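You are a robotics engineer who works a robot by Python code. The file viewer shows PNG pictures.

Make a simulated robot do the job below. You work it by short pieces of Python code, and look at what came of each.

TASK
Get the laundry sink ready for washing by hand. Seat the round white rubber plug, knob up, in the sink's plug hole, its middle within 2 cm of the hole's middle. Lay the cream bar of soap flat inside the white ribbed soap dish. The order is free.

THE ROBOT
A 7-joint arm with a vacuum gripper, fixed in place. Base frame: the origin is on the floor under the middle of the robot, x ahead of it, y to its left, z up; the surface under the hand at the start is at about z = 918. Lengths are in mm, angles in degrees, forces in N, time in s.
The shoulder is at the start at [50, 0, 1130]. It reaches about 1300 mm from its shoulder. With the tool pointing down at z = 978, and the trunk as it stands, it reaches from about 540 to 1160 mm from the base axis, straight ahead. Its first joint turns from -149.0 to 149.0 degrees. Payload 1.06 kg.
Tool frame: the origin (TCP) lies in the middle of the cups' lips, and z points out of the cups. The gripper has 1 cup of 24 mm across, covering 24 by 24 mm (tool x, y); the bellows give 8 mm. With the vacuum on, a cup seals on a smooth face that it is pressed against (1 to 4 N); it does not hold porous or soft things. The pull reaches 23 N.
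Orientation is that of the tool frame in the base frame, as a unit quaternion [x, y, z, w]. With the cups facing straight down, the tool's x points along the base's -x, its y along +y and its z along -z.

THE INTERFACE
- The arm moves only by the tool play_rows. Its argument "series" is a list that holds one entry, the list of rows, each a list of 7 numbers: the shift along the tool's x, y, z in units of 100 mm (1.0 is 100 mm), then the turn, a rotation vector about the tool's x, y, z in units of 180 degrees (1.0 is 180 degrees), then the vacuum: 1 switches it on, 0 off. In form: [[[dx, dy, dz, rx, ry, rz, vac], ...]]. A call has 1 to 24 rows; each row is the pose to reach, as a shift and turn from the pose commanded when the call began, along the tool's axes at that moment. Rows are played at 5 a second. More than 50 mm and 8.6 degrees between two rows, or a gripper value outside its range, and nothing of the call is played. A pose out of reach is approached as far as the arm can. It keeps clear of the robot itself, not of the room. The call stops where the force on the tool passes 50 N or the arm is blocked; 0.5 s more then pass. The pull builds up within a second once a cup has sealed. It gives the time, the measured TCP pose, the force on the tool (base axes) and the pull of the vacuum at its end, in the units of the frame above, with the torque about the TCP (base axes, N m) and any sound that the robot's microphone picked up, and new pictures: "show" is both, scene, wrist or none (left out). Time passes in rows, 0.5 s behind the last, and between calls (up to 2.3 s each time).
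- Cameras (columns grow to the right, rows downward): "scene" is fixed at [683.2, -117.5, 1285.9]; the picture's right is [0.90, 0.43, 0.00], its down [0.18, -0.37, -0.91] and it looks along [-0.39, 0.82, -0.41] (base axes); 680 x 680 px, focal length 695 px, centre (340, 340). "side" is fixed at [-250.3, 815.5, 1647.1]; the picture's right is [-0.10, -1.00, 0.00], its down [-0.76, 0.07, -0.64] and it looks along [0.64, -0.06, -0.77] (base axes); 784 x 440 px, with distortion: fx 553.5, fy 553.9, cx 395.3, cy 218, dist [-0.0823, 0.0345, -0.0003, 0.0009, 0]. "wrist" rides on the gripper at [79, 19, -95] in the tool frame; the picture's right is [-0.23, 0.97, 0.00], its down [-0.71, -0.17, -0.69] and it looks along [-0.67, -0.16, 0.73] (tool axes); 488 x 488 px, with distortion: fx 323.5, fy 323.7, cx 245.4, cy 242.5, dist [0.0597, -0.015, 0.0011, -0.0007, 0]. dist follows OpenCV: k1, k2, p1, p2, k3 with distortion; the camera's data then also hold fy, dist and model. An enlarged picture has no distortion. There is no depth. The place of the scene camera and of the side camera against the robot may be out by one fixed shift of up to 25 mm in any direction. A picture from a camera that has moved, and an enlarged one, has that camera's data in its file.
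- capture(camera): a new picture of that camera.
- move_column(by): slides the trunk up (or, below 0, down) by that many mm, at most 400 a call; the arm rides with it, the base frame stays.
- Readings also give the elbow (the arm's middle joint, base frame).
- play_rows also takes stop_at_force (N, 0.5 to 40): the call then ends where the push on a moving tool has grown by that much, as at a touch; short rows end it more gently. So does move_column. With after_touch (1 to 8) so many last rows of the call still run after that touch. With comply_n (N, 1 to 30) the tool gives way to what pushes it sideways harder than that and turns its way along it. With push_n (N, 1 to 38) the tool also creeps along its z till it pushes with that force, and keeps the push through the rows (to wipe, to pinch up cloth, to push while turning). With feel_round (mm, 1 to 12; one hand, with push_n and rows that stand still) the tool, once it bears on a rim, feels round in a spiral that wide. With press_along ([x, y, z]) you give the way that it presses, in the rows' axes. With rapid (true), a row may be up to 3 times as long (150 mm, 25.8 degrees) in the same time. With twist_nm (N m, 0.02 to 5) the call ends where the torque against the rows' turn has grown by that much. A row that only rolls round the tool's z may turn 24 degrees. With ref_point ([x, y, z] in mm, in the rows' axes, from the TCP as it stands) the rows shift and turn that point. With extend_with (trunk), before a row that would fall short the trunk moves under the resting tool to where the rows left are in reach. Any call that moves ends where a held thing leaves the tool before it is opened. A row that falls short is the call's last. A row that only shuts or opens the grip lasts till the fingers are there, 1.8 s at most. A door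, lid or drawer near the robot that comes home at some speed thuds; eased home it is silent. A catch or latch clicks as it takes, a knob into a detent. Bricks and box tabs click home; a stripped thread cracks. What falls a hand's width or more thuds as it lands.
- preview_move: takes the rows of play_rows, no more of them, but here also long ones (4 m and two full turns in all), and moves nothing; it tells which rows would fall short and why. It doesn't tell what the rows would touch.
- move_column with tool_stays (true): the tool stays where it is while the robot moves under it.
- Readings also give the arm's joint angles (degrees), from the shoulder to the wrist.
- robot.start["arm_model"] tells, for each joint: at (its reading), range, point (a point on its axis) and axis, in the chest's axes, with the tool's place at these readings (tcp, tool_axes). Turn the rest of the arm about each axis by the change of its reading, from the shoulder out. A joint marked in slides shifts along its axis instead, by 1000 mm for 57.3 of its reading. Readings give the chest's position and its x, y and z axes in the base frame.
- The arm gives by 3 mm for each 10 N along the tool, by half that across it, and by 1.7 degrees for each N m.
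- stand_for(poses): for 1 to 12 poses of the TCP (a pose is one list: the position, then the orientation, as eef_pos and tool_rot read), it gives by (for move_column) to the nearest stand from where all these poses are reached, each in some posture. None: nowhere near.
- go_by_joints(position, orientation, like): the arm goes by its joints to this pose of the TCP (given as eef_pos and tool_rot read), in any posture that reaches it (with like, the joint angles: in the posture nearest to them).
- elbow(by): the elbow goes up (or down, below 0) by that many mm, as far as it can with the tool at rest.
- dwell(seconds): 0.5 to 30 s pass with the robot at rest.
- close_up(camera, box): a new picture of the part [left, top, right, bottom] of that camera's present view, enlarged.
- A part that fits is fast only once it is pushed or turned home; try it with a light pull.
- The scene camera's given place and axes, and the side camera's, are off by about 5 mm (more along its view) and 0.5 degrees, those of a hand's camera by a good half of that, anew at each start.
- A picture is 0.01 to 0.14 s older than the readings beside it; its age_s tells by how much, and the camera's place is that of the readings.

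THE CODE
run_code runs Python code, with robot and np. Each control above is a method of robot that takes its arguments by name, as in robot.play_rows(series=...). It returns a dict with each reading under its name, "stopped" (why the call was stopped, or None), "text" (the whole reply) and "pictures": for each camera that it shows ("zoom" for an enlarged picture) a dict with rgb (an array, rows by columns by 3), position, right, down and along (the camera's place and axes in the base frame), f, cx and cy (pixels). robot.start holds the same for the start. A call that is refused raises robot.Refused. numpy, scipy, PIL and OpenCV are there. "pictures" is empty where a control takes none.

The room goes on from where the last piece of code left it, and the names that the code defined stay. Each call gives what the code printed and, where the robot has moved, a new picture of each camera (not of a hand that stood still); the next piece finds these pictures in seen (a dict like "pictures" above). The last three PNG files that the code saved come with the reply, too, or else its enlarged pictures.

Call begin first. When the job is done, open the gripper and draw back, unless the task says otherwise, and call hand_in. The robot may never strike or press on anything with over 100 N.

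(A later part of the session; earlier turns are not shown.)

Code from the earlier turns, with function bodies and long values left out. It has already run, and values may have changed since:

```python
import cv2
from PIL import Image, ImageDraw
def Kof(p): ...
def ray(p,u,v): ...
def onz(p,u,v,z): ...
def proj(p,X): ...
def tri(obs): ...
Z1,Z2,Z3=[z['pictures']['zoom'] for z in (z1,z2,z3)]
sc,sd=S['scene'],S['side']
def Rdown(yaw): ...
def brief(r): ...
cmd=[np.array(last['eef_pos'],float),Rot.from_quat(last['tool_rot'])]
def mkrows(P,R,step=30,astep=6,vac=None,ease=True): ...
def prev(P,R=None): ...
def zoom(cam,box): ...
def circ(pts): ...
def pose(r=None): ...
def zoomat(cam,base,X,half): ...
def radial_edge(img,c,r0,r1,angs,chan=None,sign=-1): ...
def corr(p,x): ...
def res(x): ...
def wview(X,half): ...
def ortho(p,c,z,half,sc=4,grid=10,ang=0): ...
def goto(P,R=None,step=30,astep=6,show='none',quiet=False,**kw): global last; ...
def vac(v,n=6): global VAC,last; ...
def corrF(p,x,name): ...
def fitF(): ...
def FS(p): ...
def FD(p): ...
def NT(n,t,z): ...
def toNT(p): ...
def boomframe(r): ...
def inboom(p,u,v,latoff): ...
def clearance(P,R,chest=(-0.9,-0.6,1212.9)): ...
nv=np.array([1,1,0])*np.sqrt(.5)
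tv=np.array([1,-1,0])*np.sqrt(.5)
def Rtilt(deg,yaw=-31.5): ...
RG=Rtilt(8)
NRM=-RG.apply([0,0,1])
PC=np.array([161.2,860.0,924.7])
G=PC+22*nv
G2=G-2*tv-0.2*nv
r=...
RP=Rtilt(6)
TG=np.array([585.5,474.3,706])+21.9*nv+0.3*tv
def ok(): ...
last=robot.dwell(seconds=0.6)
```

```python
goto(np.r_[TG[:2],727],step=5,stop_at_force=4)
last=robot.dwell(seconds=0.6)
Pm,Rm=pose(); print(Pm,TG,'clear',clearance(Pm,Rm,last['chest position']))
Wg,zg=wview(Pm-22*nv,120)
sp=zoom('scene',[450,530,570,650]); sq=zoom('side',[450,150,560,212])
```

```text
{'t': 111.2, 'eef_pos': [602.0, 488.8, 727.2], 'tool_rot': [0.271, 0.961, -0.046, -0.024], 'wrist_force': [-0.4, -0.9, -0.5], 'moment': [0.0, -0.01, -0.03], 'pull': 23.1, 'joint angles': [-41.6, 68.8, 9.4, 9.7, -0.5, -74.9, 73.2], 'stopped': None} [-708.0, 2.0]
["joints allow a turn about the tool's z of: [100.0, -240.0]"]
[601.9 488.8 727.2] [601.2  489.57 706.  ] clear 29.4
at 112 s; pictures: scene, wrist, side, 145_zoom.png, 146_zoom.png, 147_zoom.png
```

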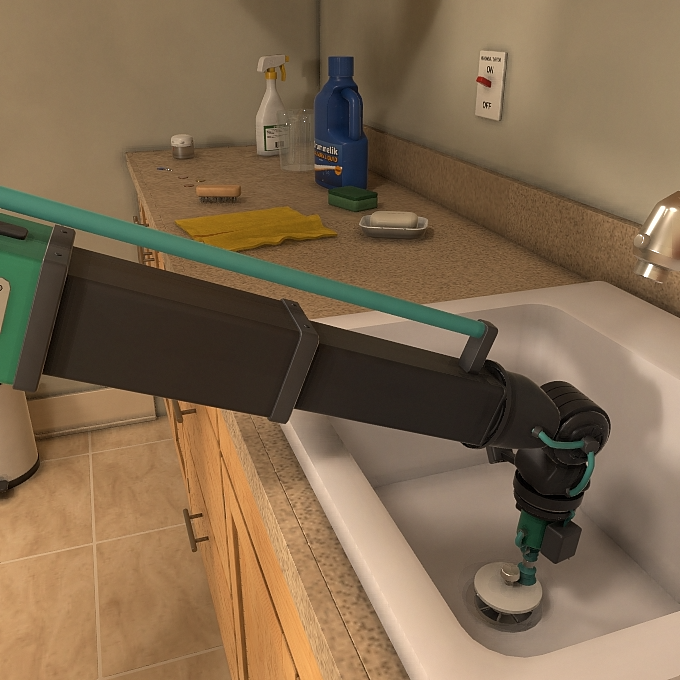

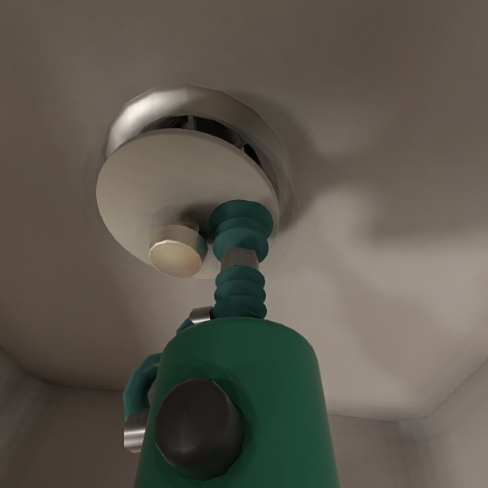

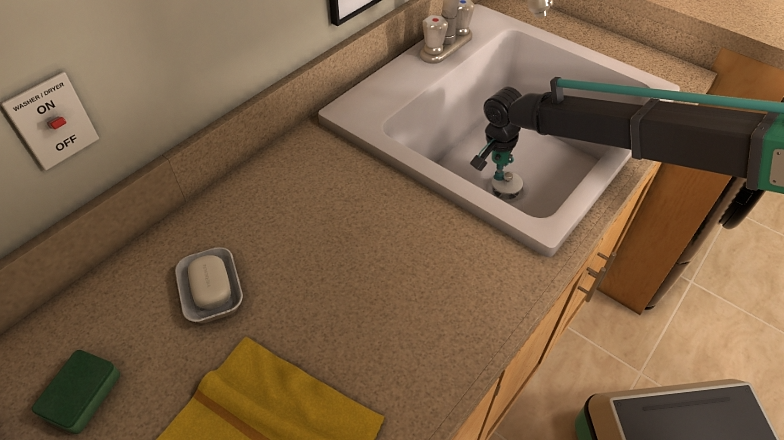

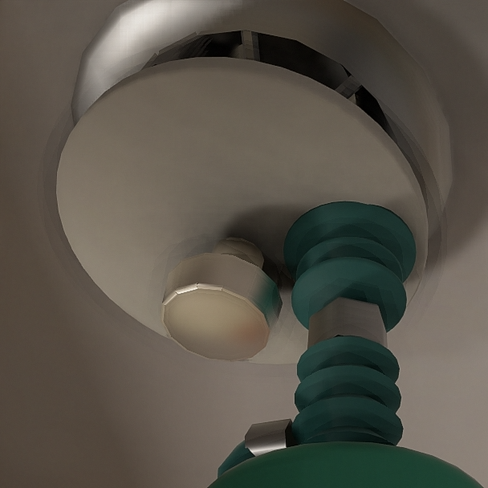

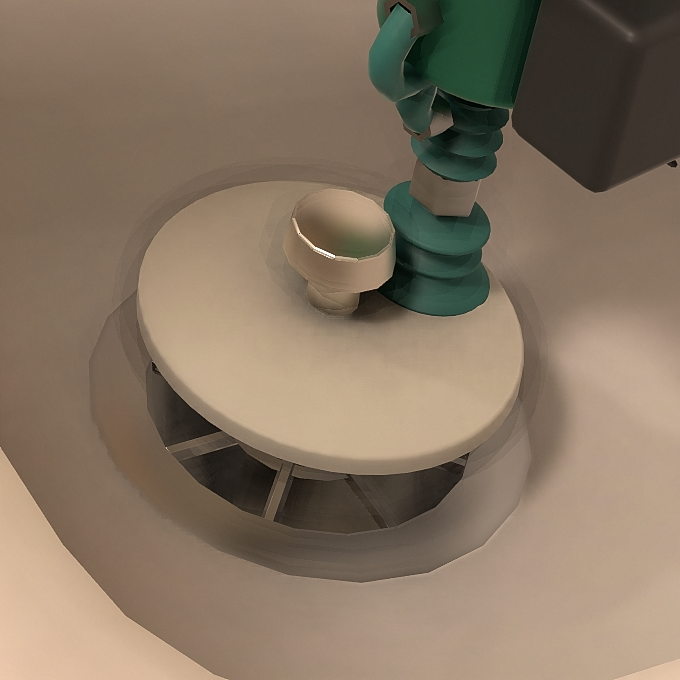

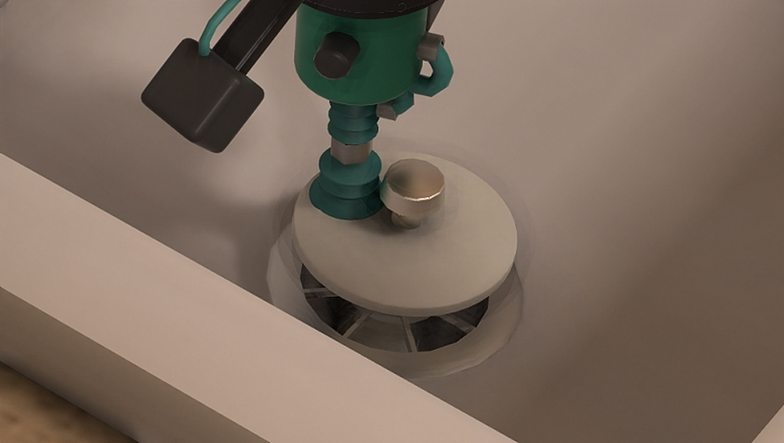

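```python
Dp,e=tri([(FS(sp),331,323),(FD(sq),405,230)]); Kp,e2=tri([(FS(sp),343,223),(FD(sq),414,178)])
Dd,e3=tri([(FS(Z3),335,325),(FD(sd),506,189)])
print('disc',Dp,e,'knob',Kp,e2,'drain',Dd,e3,'delta NT',toNT(Dp)-toNT(Dd))
goto(np.r_[TG[:2],714],step=3,stop_at_force=3,quiet=True)
if not last['stopped']: goto(np.r_[TG[:2],699],step=1,stop_at_force=2.5)
last=robot.dwell(seconds=1.0); brief(last)
Pm,Rm=pose(); print('clear',clearance(Pm,Rm,last['chest position']))
Wg,zg=wview(Pm-22*nv,130)
sp=zoom('scene',[450,530,570,650]); sq=zoom('side',[450,150,560,212])
```

```text
disc [588.47 471.04 723.71] [0.49014504987444796, 0.4901450498743098] knob [588.26 472.   747.74] [0.25554003668548525, 0.25554003668550945] drain [586.74 470.24 701.54] [0.0013548803437559006, 0.001354880343907375] delta NT [ 1.79  0.66 22.17]
{'t': 115.8, 'eef_pos': [603.6, 489.1, 708.2], 'tool_rot': [0.271, 0.961, -0.046, -0.024], 'wrist_force': [-0.7, -0.5, 1.0], 'moment': [-0.01, -0.01, 0.01], 'pull': 23.0, 'joint angles': [-41.6, 67.6, 9.6, 9.9, -0.5, -73.6, 73.2], 'stopped': "stopped in row 10: the force on the tool changed by as much as was asked; the commanded pose now lies on the row's line, as far along as the tool got"} [-708.0, 2.0]
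["joints allow a turn about the tool's z of: [100.0, -240.0]", "stopped in row 10: the force on the tool changed by as much as was asked; the commanded pose now lies on the row's line, as far along as the tool got"]
{'t': 116.8, 'eef_pos': [603.6, 489.1, 708.2], 'tool_rot': [0.271, 0.961, -0.046, -0.024], 'wrist_force': [0.4, -0.3, -0.6], 'moment': [0.01, 0.0, 0.01], 'pull': 22.6, 'joint angles': [-41.6, 67.6, 9.6, 9.9, -0.5, -73.6, 73.2], 'stopped': None} [-708.0, 2.0]
['mean force: [-0.26, -0.52, 0.32]']
clear 16.9
at 117 s; pictures: scene, wrist, side, 153_zoom.png, 154_zoom.png, 155_zoom.png
```

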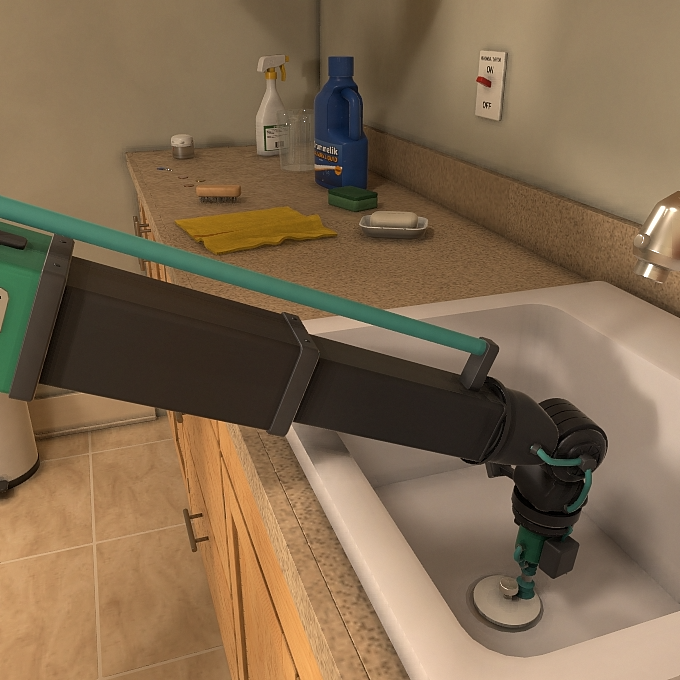

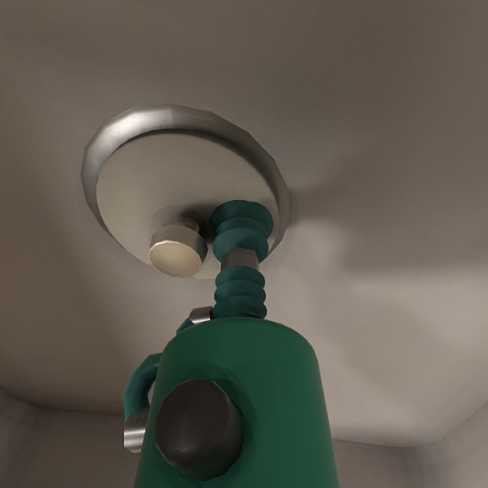

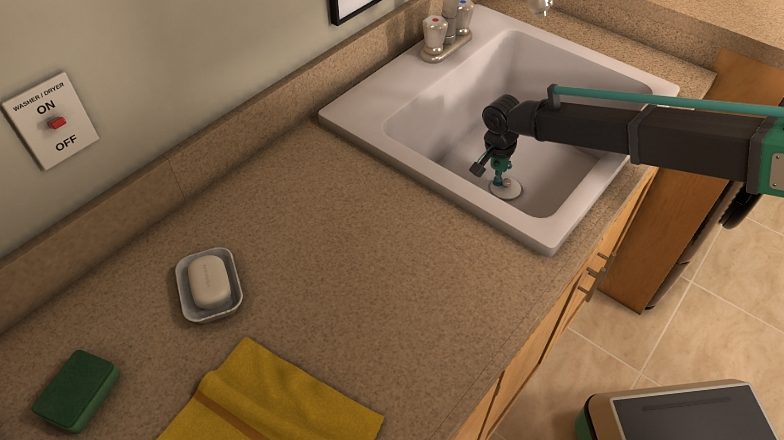

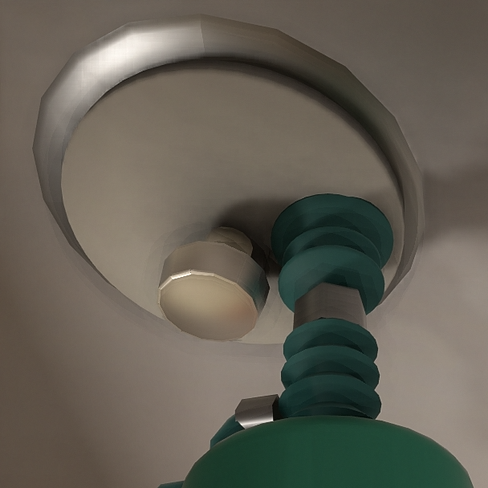

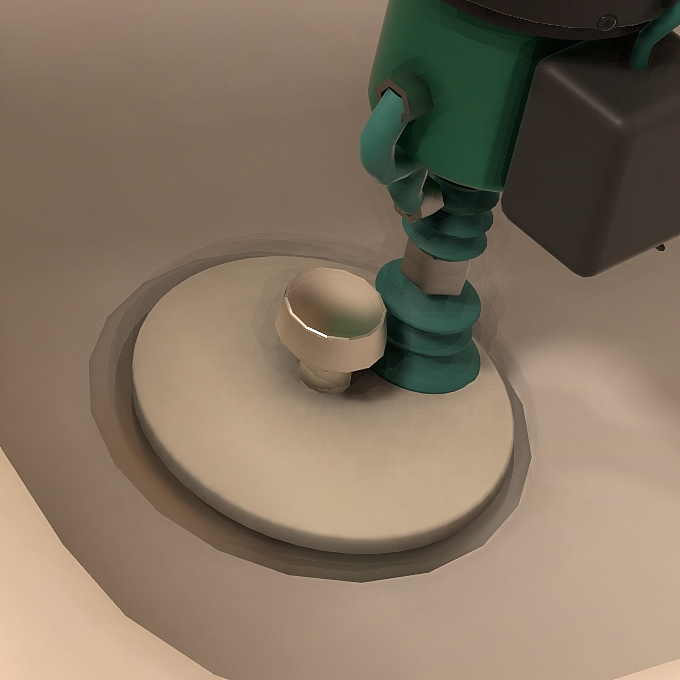

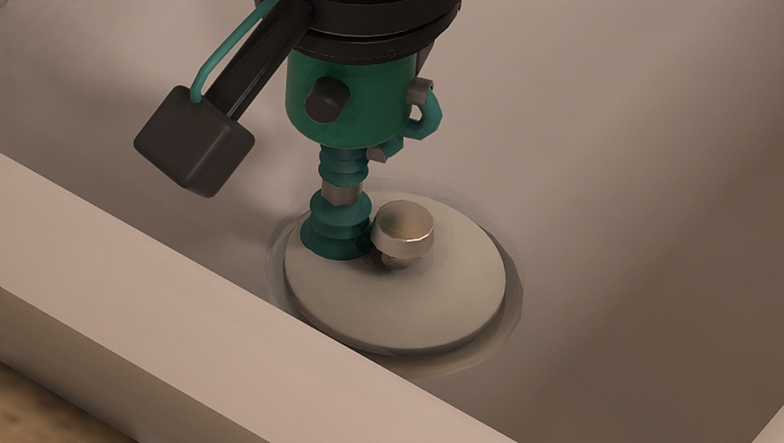

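```python
Dp,e=tri([(FS(sp),323.5,398),(FD(sq),395.5,269)]); dl=toNT(Dp)-toNT(Dd); print('delta NT',dl)
c0=cmd[0].copy()
goto(c0+[0,0,4],step=2,quiet=True)
c1=c0-dl[0]*nv-dl[1]*tv
goto(c1+[0,0,4],step=1.5)
goto(c1+[0,0,-5],step=0.7,stop_at_force=3.2)
last=robot.dwell(seconds=1.0); brief(last)
Pm,Rm=pose(); print('clear',clearance(Pm,Rm,last['chest position']))
Wg,zg=wview(Pm-22*nv,130)
sp=zoom('scene',[450,530,570,650]); sq=zoom('side',[450,150,560,212])
```

```text
delta NT [2.09 0.97 3.3 ]
{'t': 118.6, 'eef_pos': [601.5, 487.4, 710.8], 'tool_rot': [0.271, 0.961, -0.046, -0.024], 'wrist_force': [0.3, -0.3, -0.5], 'moment': [0.01, -0.01, -0.01], 'pull': 23.1, 'joint angles': [-41.6, 67.7, 9.5, 9.8, -0.5, -73.8, 73.2], 'stopped': None} [-708.0, 2.0]
["joints allow a turn about the tool's z of: [100.0, -240.0]"]
{'t': 120.8, 'eef_pos': [600.9, 489.6, 708.3], 'tool_rot': [0.271, 0.961, -0.046, -0.024], 'wrist_force': [-1.9, -0.6, 1.7], 'moment': [-0.04, -0.01, 0.0], 'pull': 22.7, 'joint angles': [-41.7, 67.5, 9.6, 9.9, -0.5, -73.5, 73.3], 'stopped': "stopped in row 8: the force on the tool changed by as much as was asked; the commanded pose now lies on the row's line, as far along as the tool got"} [-708.0, 2.0]
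["joints allow a turn about the tool's z of: [100.0, -240.0]", "stopped in row 8: the force on the tool changed by as much as was asked; the commanded pose now lies on the row's line, as far along as the tool got"]
{'t': 121.8, 'eef_pos': [600.9, 489.6, 708.2], 'tool_rot': [0.271, 0.961, -0.046, -0.024], 'wrist_force': [-1.2, -0.2, 0.4], 'moment': [-0.01, -0.01, 0.0], 'pull': 23.1, 'joint angles': [-41.7, 67.5, 9.6, 9.9, -0.5, -73.5, 73.3], 'stopped': None} [-708.0, 2.0]
['mean force: [-0.42, 0.0, 0.25]']
clear 16.5
at 122 s; pictures: scene, wrist, side, 162_zoom.png, 163_zoom.png, 164_zoom.png
```

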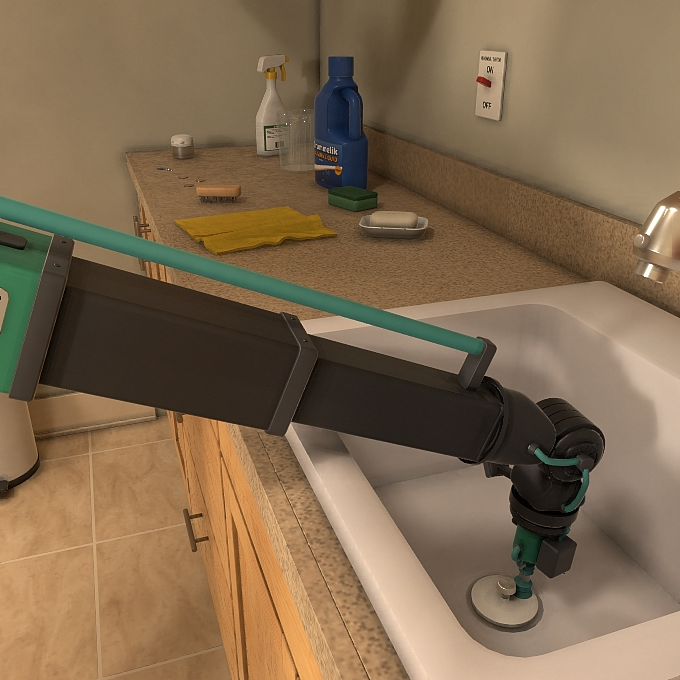

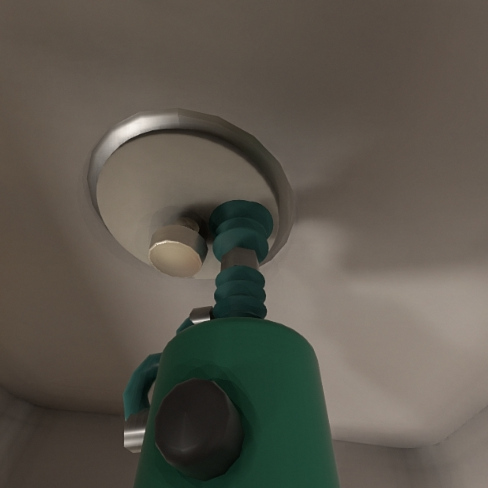

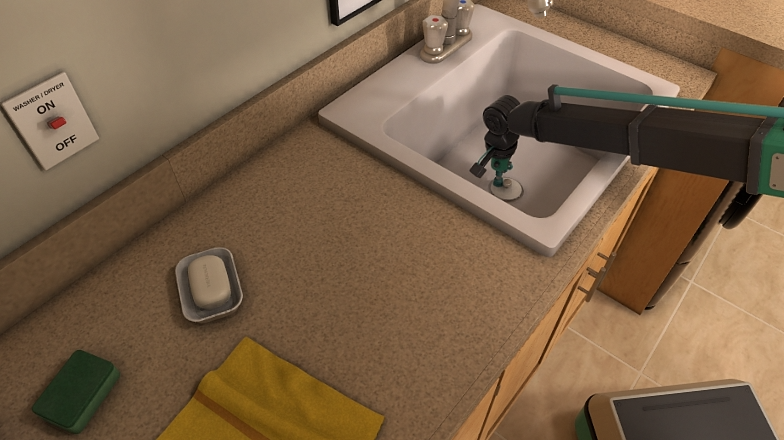

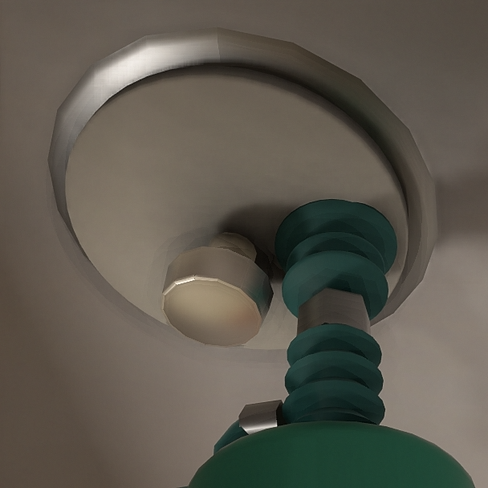

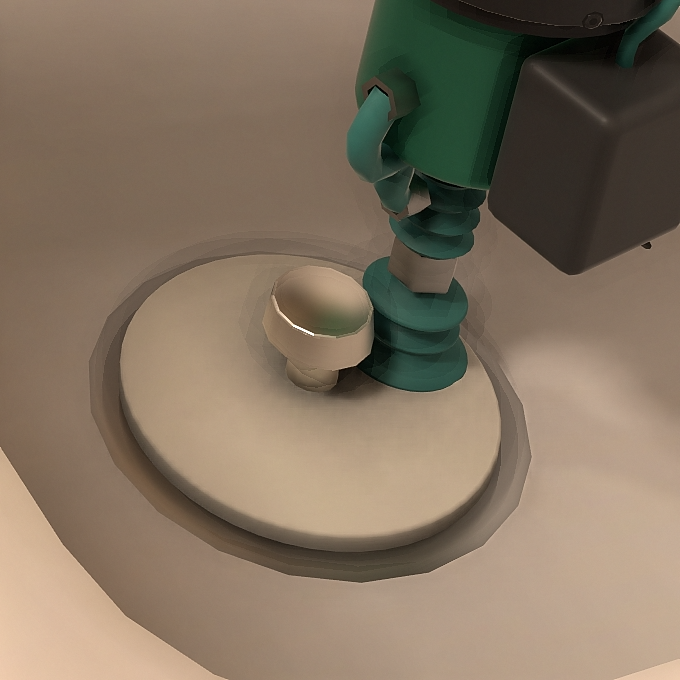

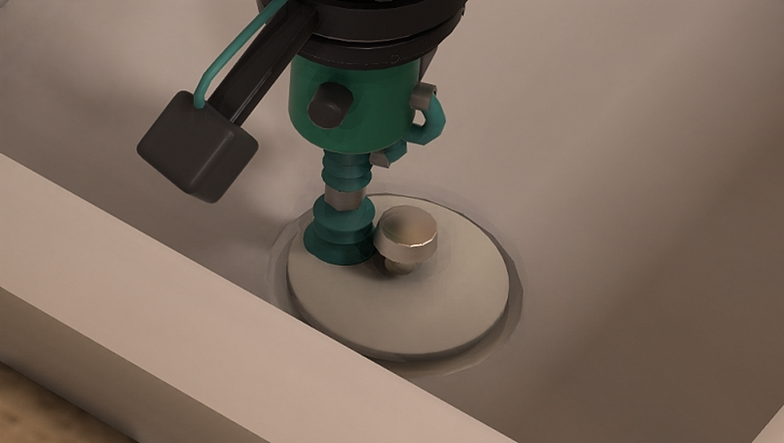

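```python
goto(cmd[0]+[0,0,-1.5],step=0.5,quiet=True)
last=robot.dwell(seconds=1.0); brief(last)
vac(0,8)
NP=-RP.apply([0,0,1])
goto(cmd[0]+NP*5,step=1.5,quiet=True)
goto(cmd[0]+nv*5+[0,0,2],step=1.5,quiet=True)
goto(cmd[0]+NP*30,step=5,quiet=True)
goto(NT(765,80,790),step=12)
last=robot.dwell(seconds=1.0)
Wg,zg=wview([585.5,474.3,705],100)
sp=zoom('scene',[450,530,570,650]); sq=zoom('side',[450,150,560,212])
```

```text
{'t': 123.7, 'eef_pos': [601.4, 488.9, 708.0], 'tool_rot': [0.269, 0.962, -0.047, -0.025], 'wrist_force': [-0.7, 1.4, 2.1], 'moment': [0.0, -0.04, 0.03], 'pull': 23.2, 'joint angles': [-41.7, 67.5, 9.6, 9.9, -0.5, -73.5, 73.2], 'stopped': None} [-708.0, 2.0]
['mean force: [-0.65, 1.83, 2.13]']
{'t': 125.9, 'eef_pos': [601.6, 488.5, 707.2], 'tool_rot': [0.269, 0.962, -0.047, -0.025], 'wrist_force': [-0.1, -0.9, 1.0], 'moment': [0.02, 0.0, 0.01], 'pull': 0.1, 'joint angles': [-41.6, 67.4, 9.6, 9.9, -0.5, -73.4, 73.2], 'stopped': None} [-708.0, 2.0]
['mean force: [-0.32, -0.15, 1.35]', "joints allow a turn about the tool's z of: [100.0, -240.0]"]
{'t': 131.8, 'eef_pos': [599.0, 483.2, 788.7], 'tool_rot': [0.27, 0.961, -0.047, -0.025], 'wrist_force': [0.4, 0.6, 0.0], 'moment': [0.04, -0.02, 0.06], 'pull': 0.0, 'joint angles': [-41.5, 72.8, 8.6, 8.9, -0.5, -78.7, 73.0], 'stopped': None} [-708.0, 2.0]
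["joints allow a turn about the tool's z of: [100.0, -240.0]"]
at 133 s; pictures: scene, wrist, side, 175_zoom.png, 176_zoom.png, 177_zoom.png
```

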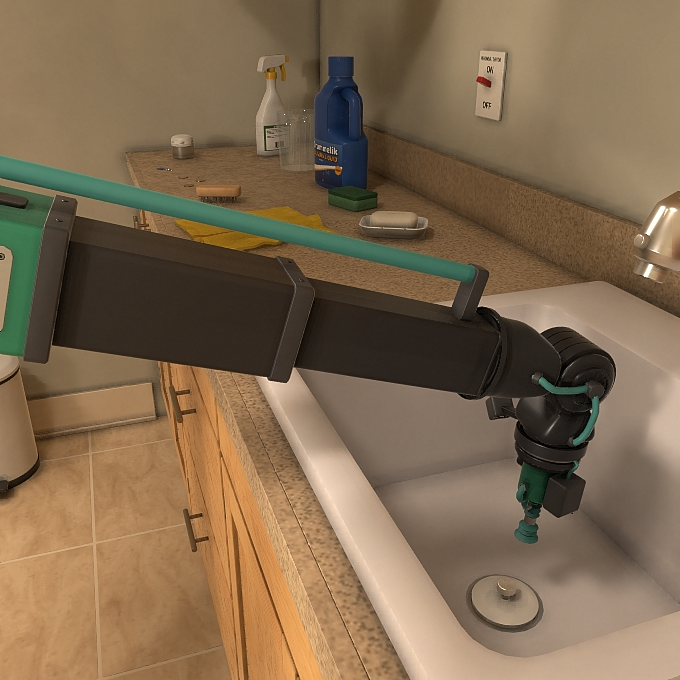

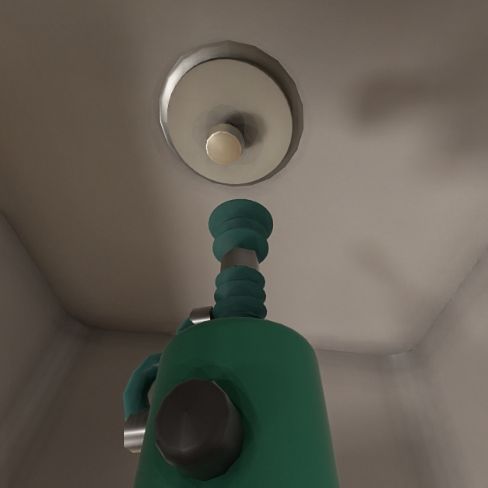

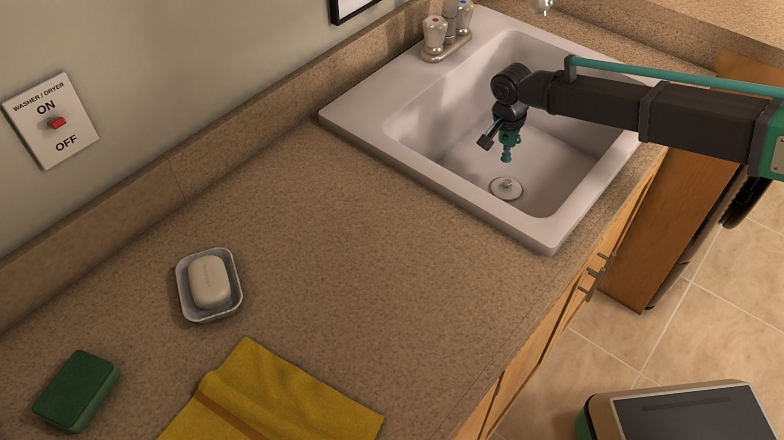

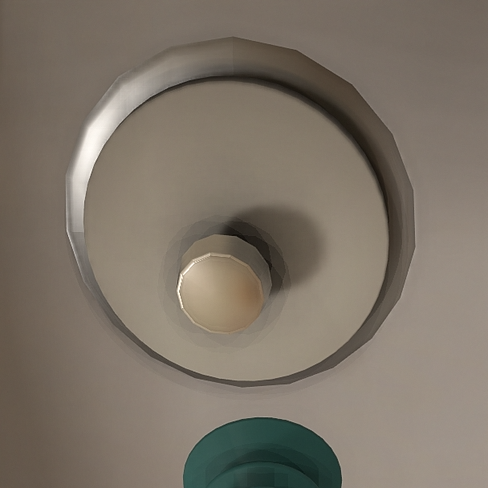

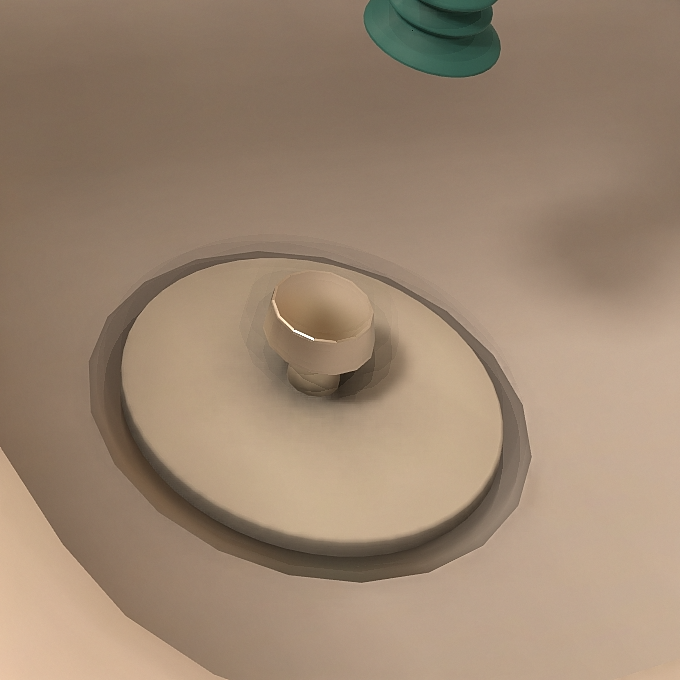

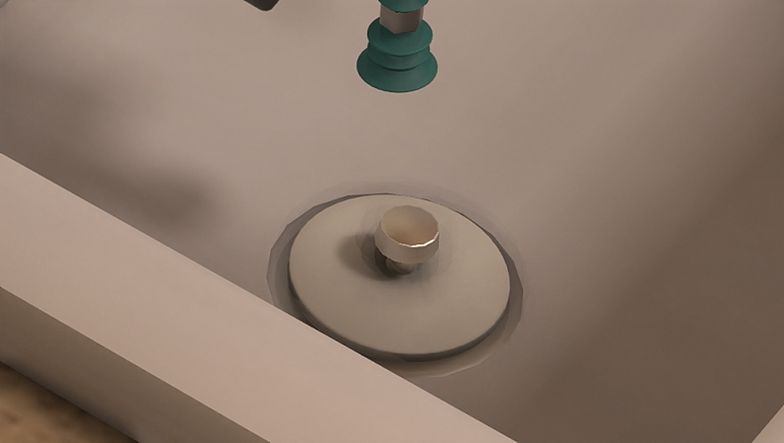

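```python
Dp,e=tri([(FS(sp),313,402),(FD(sq),400,273)]); Fl,e2=tri([(FS(sp),311,416),(FD(sq),395,284)])
print('plug-drain',toNT(Dp)-toNT(Dd),'plug-flange',toNT(Dp)-toNT(Fl))
goto(NT(750,-15,810),Rdown(-31.5),step=18,quiet=True)
goto(NT(735,-30,1080),step=25,quiet=True)
goto([331.5,709,1214],Rdown(0),step=25)
last=robot.dwell(seconds=2)
f1=robot.capture(camera='scene')['pictures']['scene']; f2=robot.capture(camera='side')['pictures']['side']
def df(a_,b_): return np.clip(np.abs(cv2.GaussianBlur(a_,(3,3),0).astype(int)-cv2.GaussianBlur(b_,(3,3),0).astype(int))*4,0,255).astype(np.uint8)
Image.fromarray(df(f1['rgb'],sc['rgb'])).save('d1.png'); Image.fromarray(df(f2['rgb'],sd['rgb'])).save('d2.png')
```

```text
plug-drain [0.06 0.77 2.82] plug-flange [-0.54  0.92  4.75]
{'t': 140.5, 'eef_pos': [332.1, 708.6, 1212.6], 'tool_rot': [-0.002, 1.0, -0.001, 0.004], 'wrist_force': [-0.1, 0.8, 0.6], 'moment': [-0.01, 0.0, -0.01], 'pull': 0.1, 'joint angles': [-68.4, 104.2, 8.6, 8.9, -0.3, -104.0, 68.0], 'stopped': None} [-708.0, 2.0]
["joints allow a turn about the tool's z of: [100.0, -240.0]"]
at 142 s; pictures: scene, wrist, side, d1.png, d2.png
```

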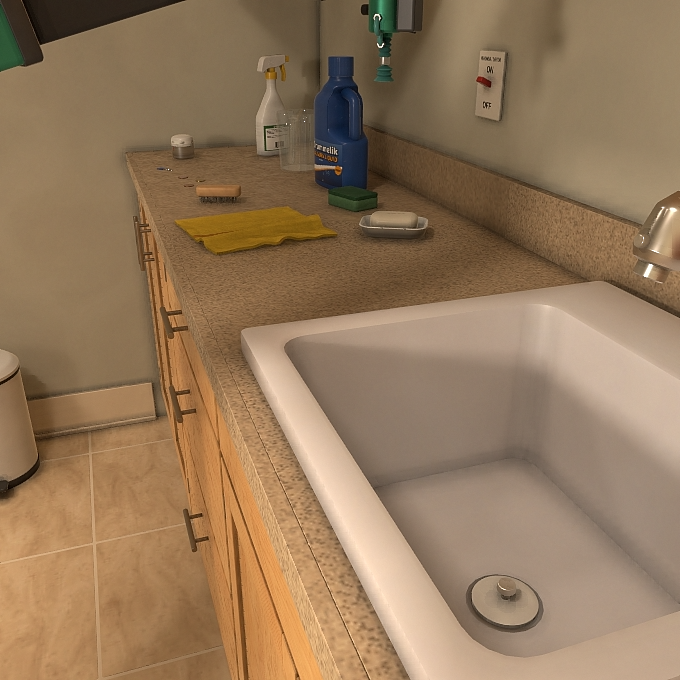

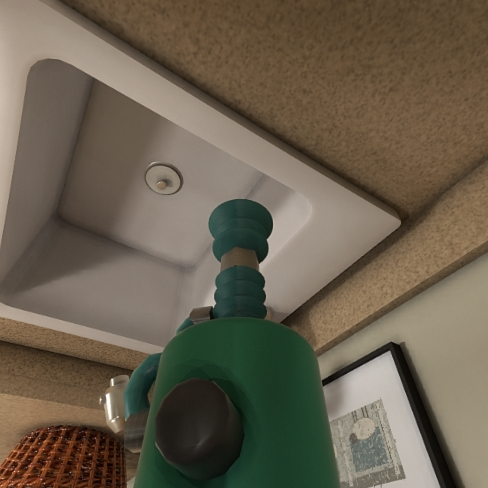

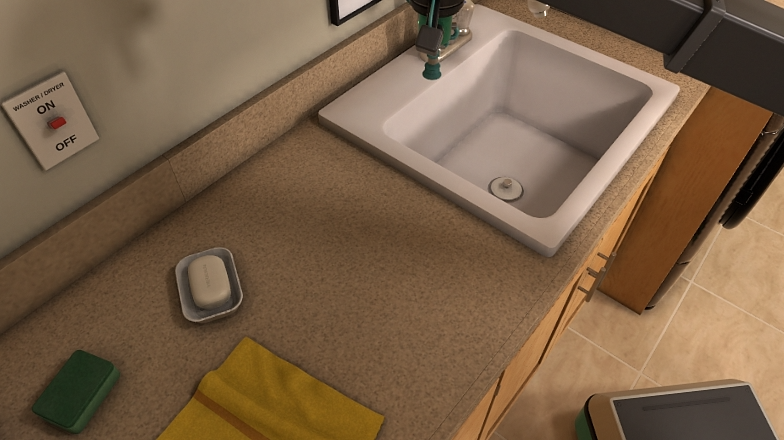

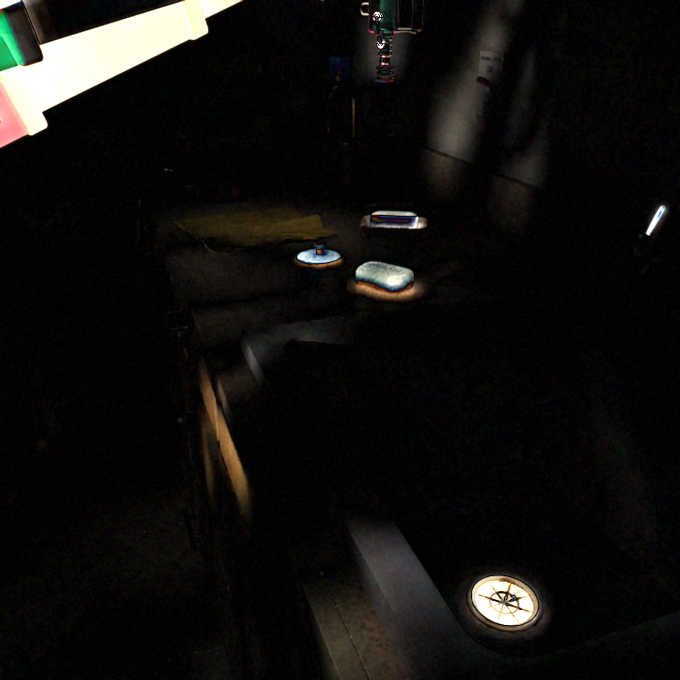

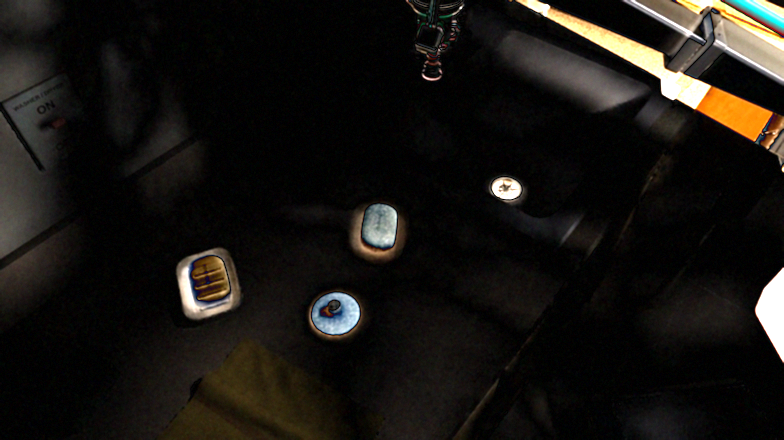

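Request:
hand_in()

```text
Handed in.
```

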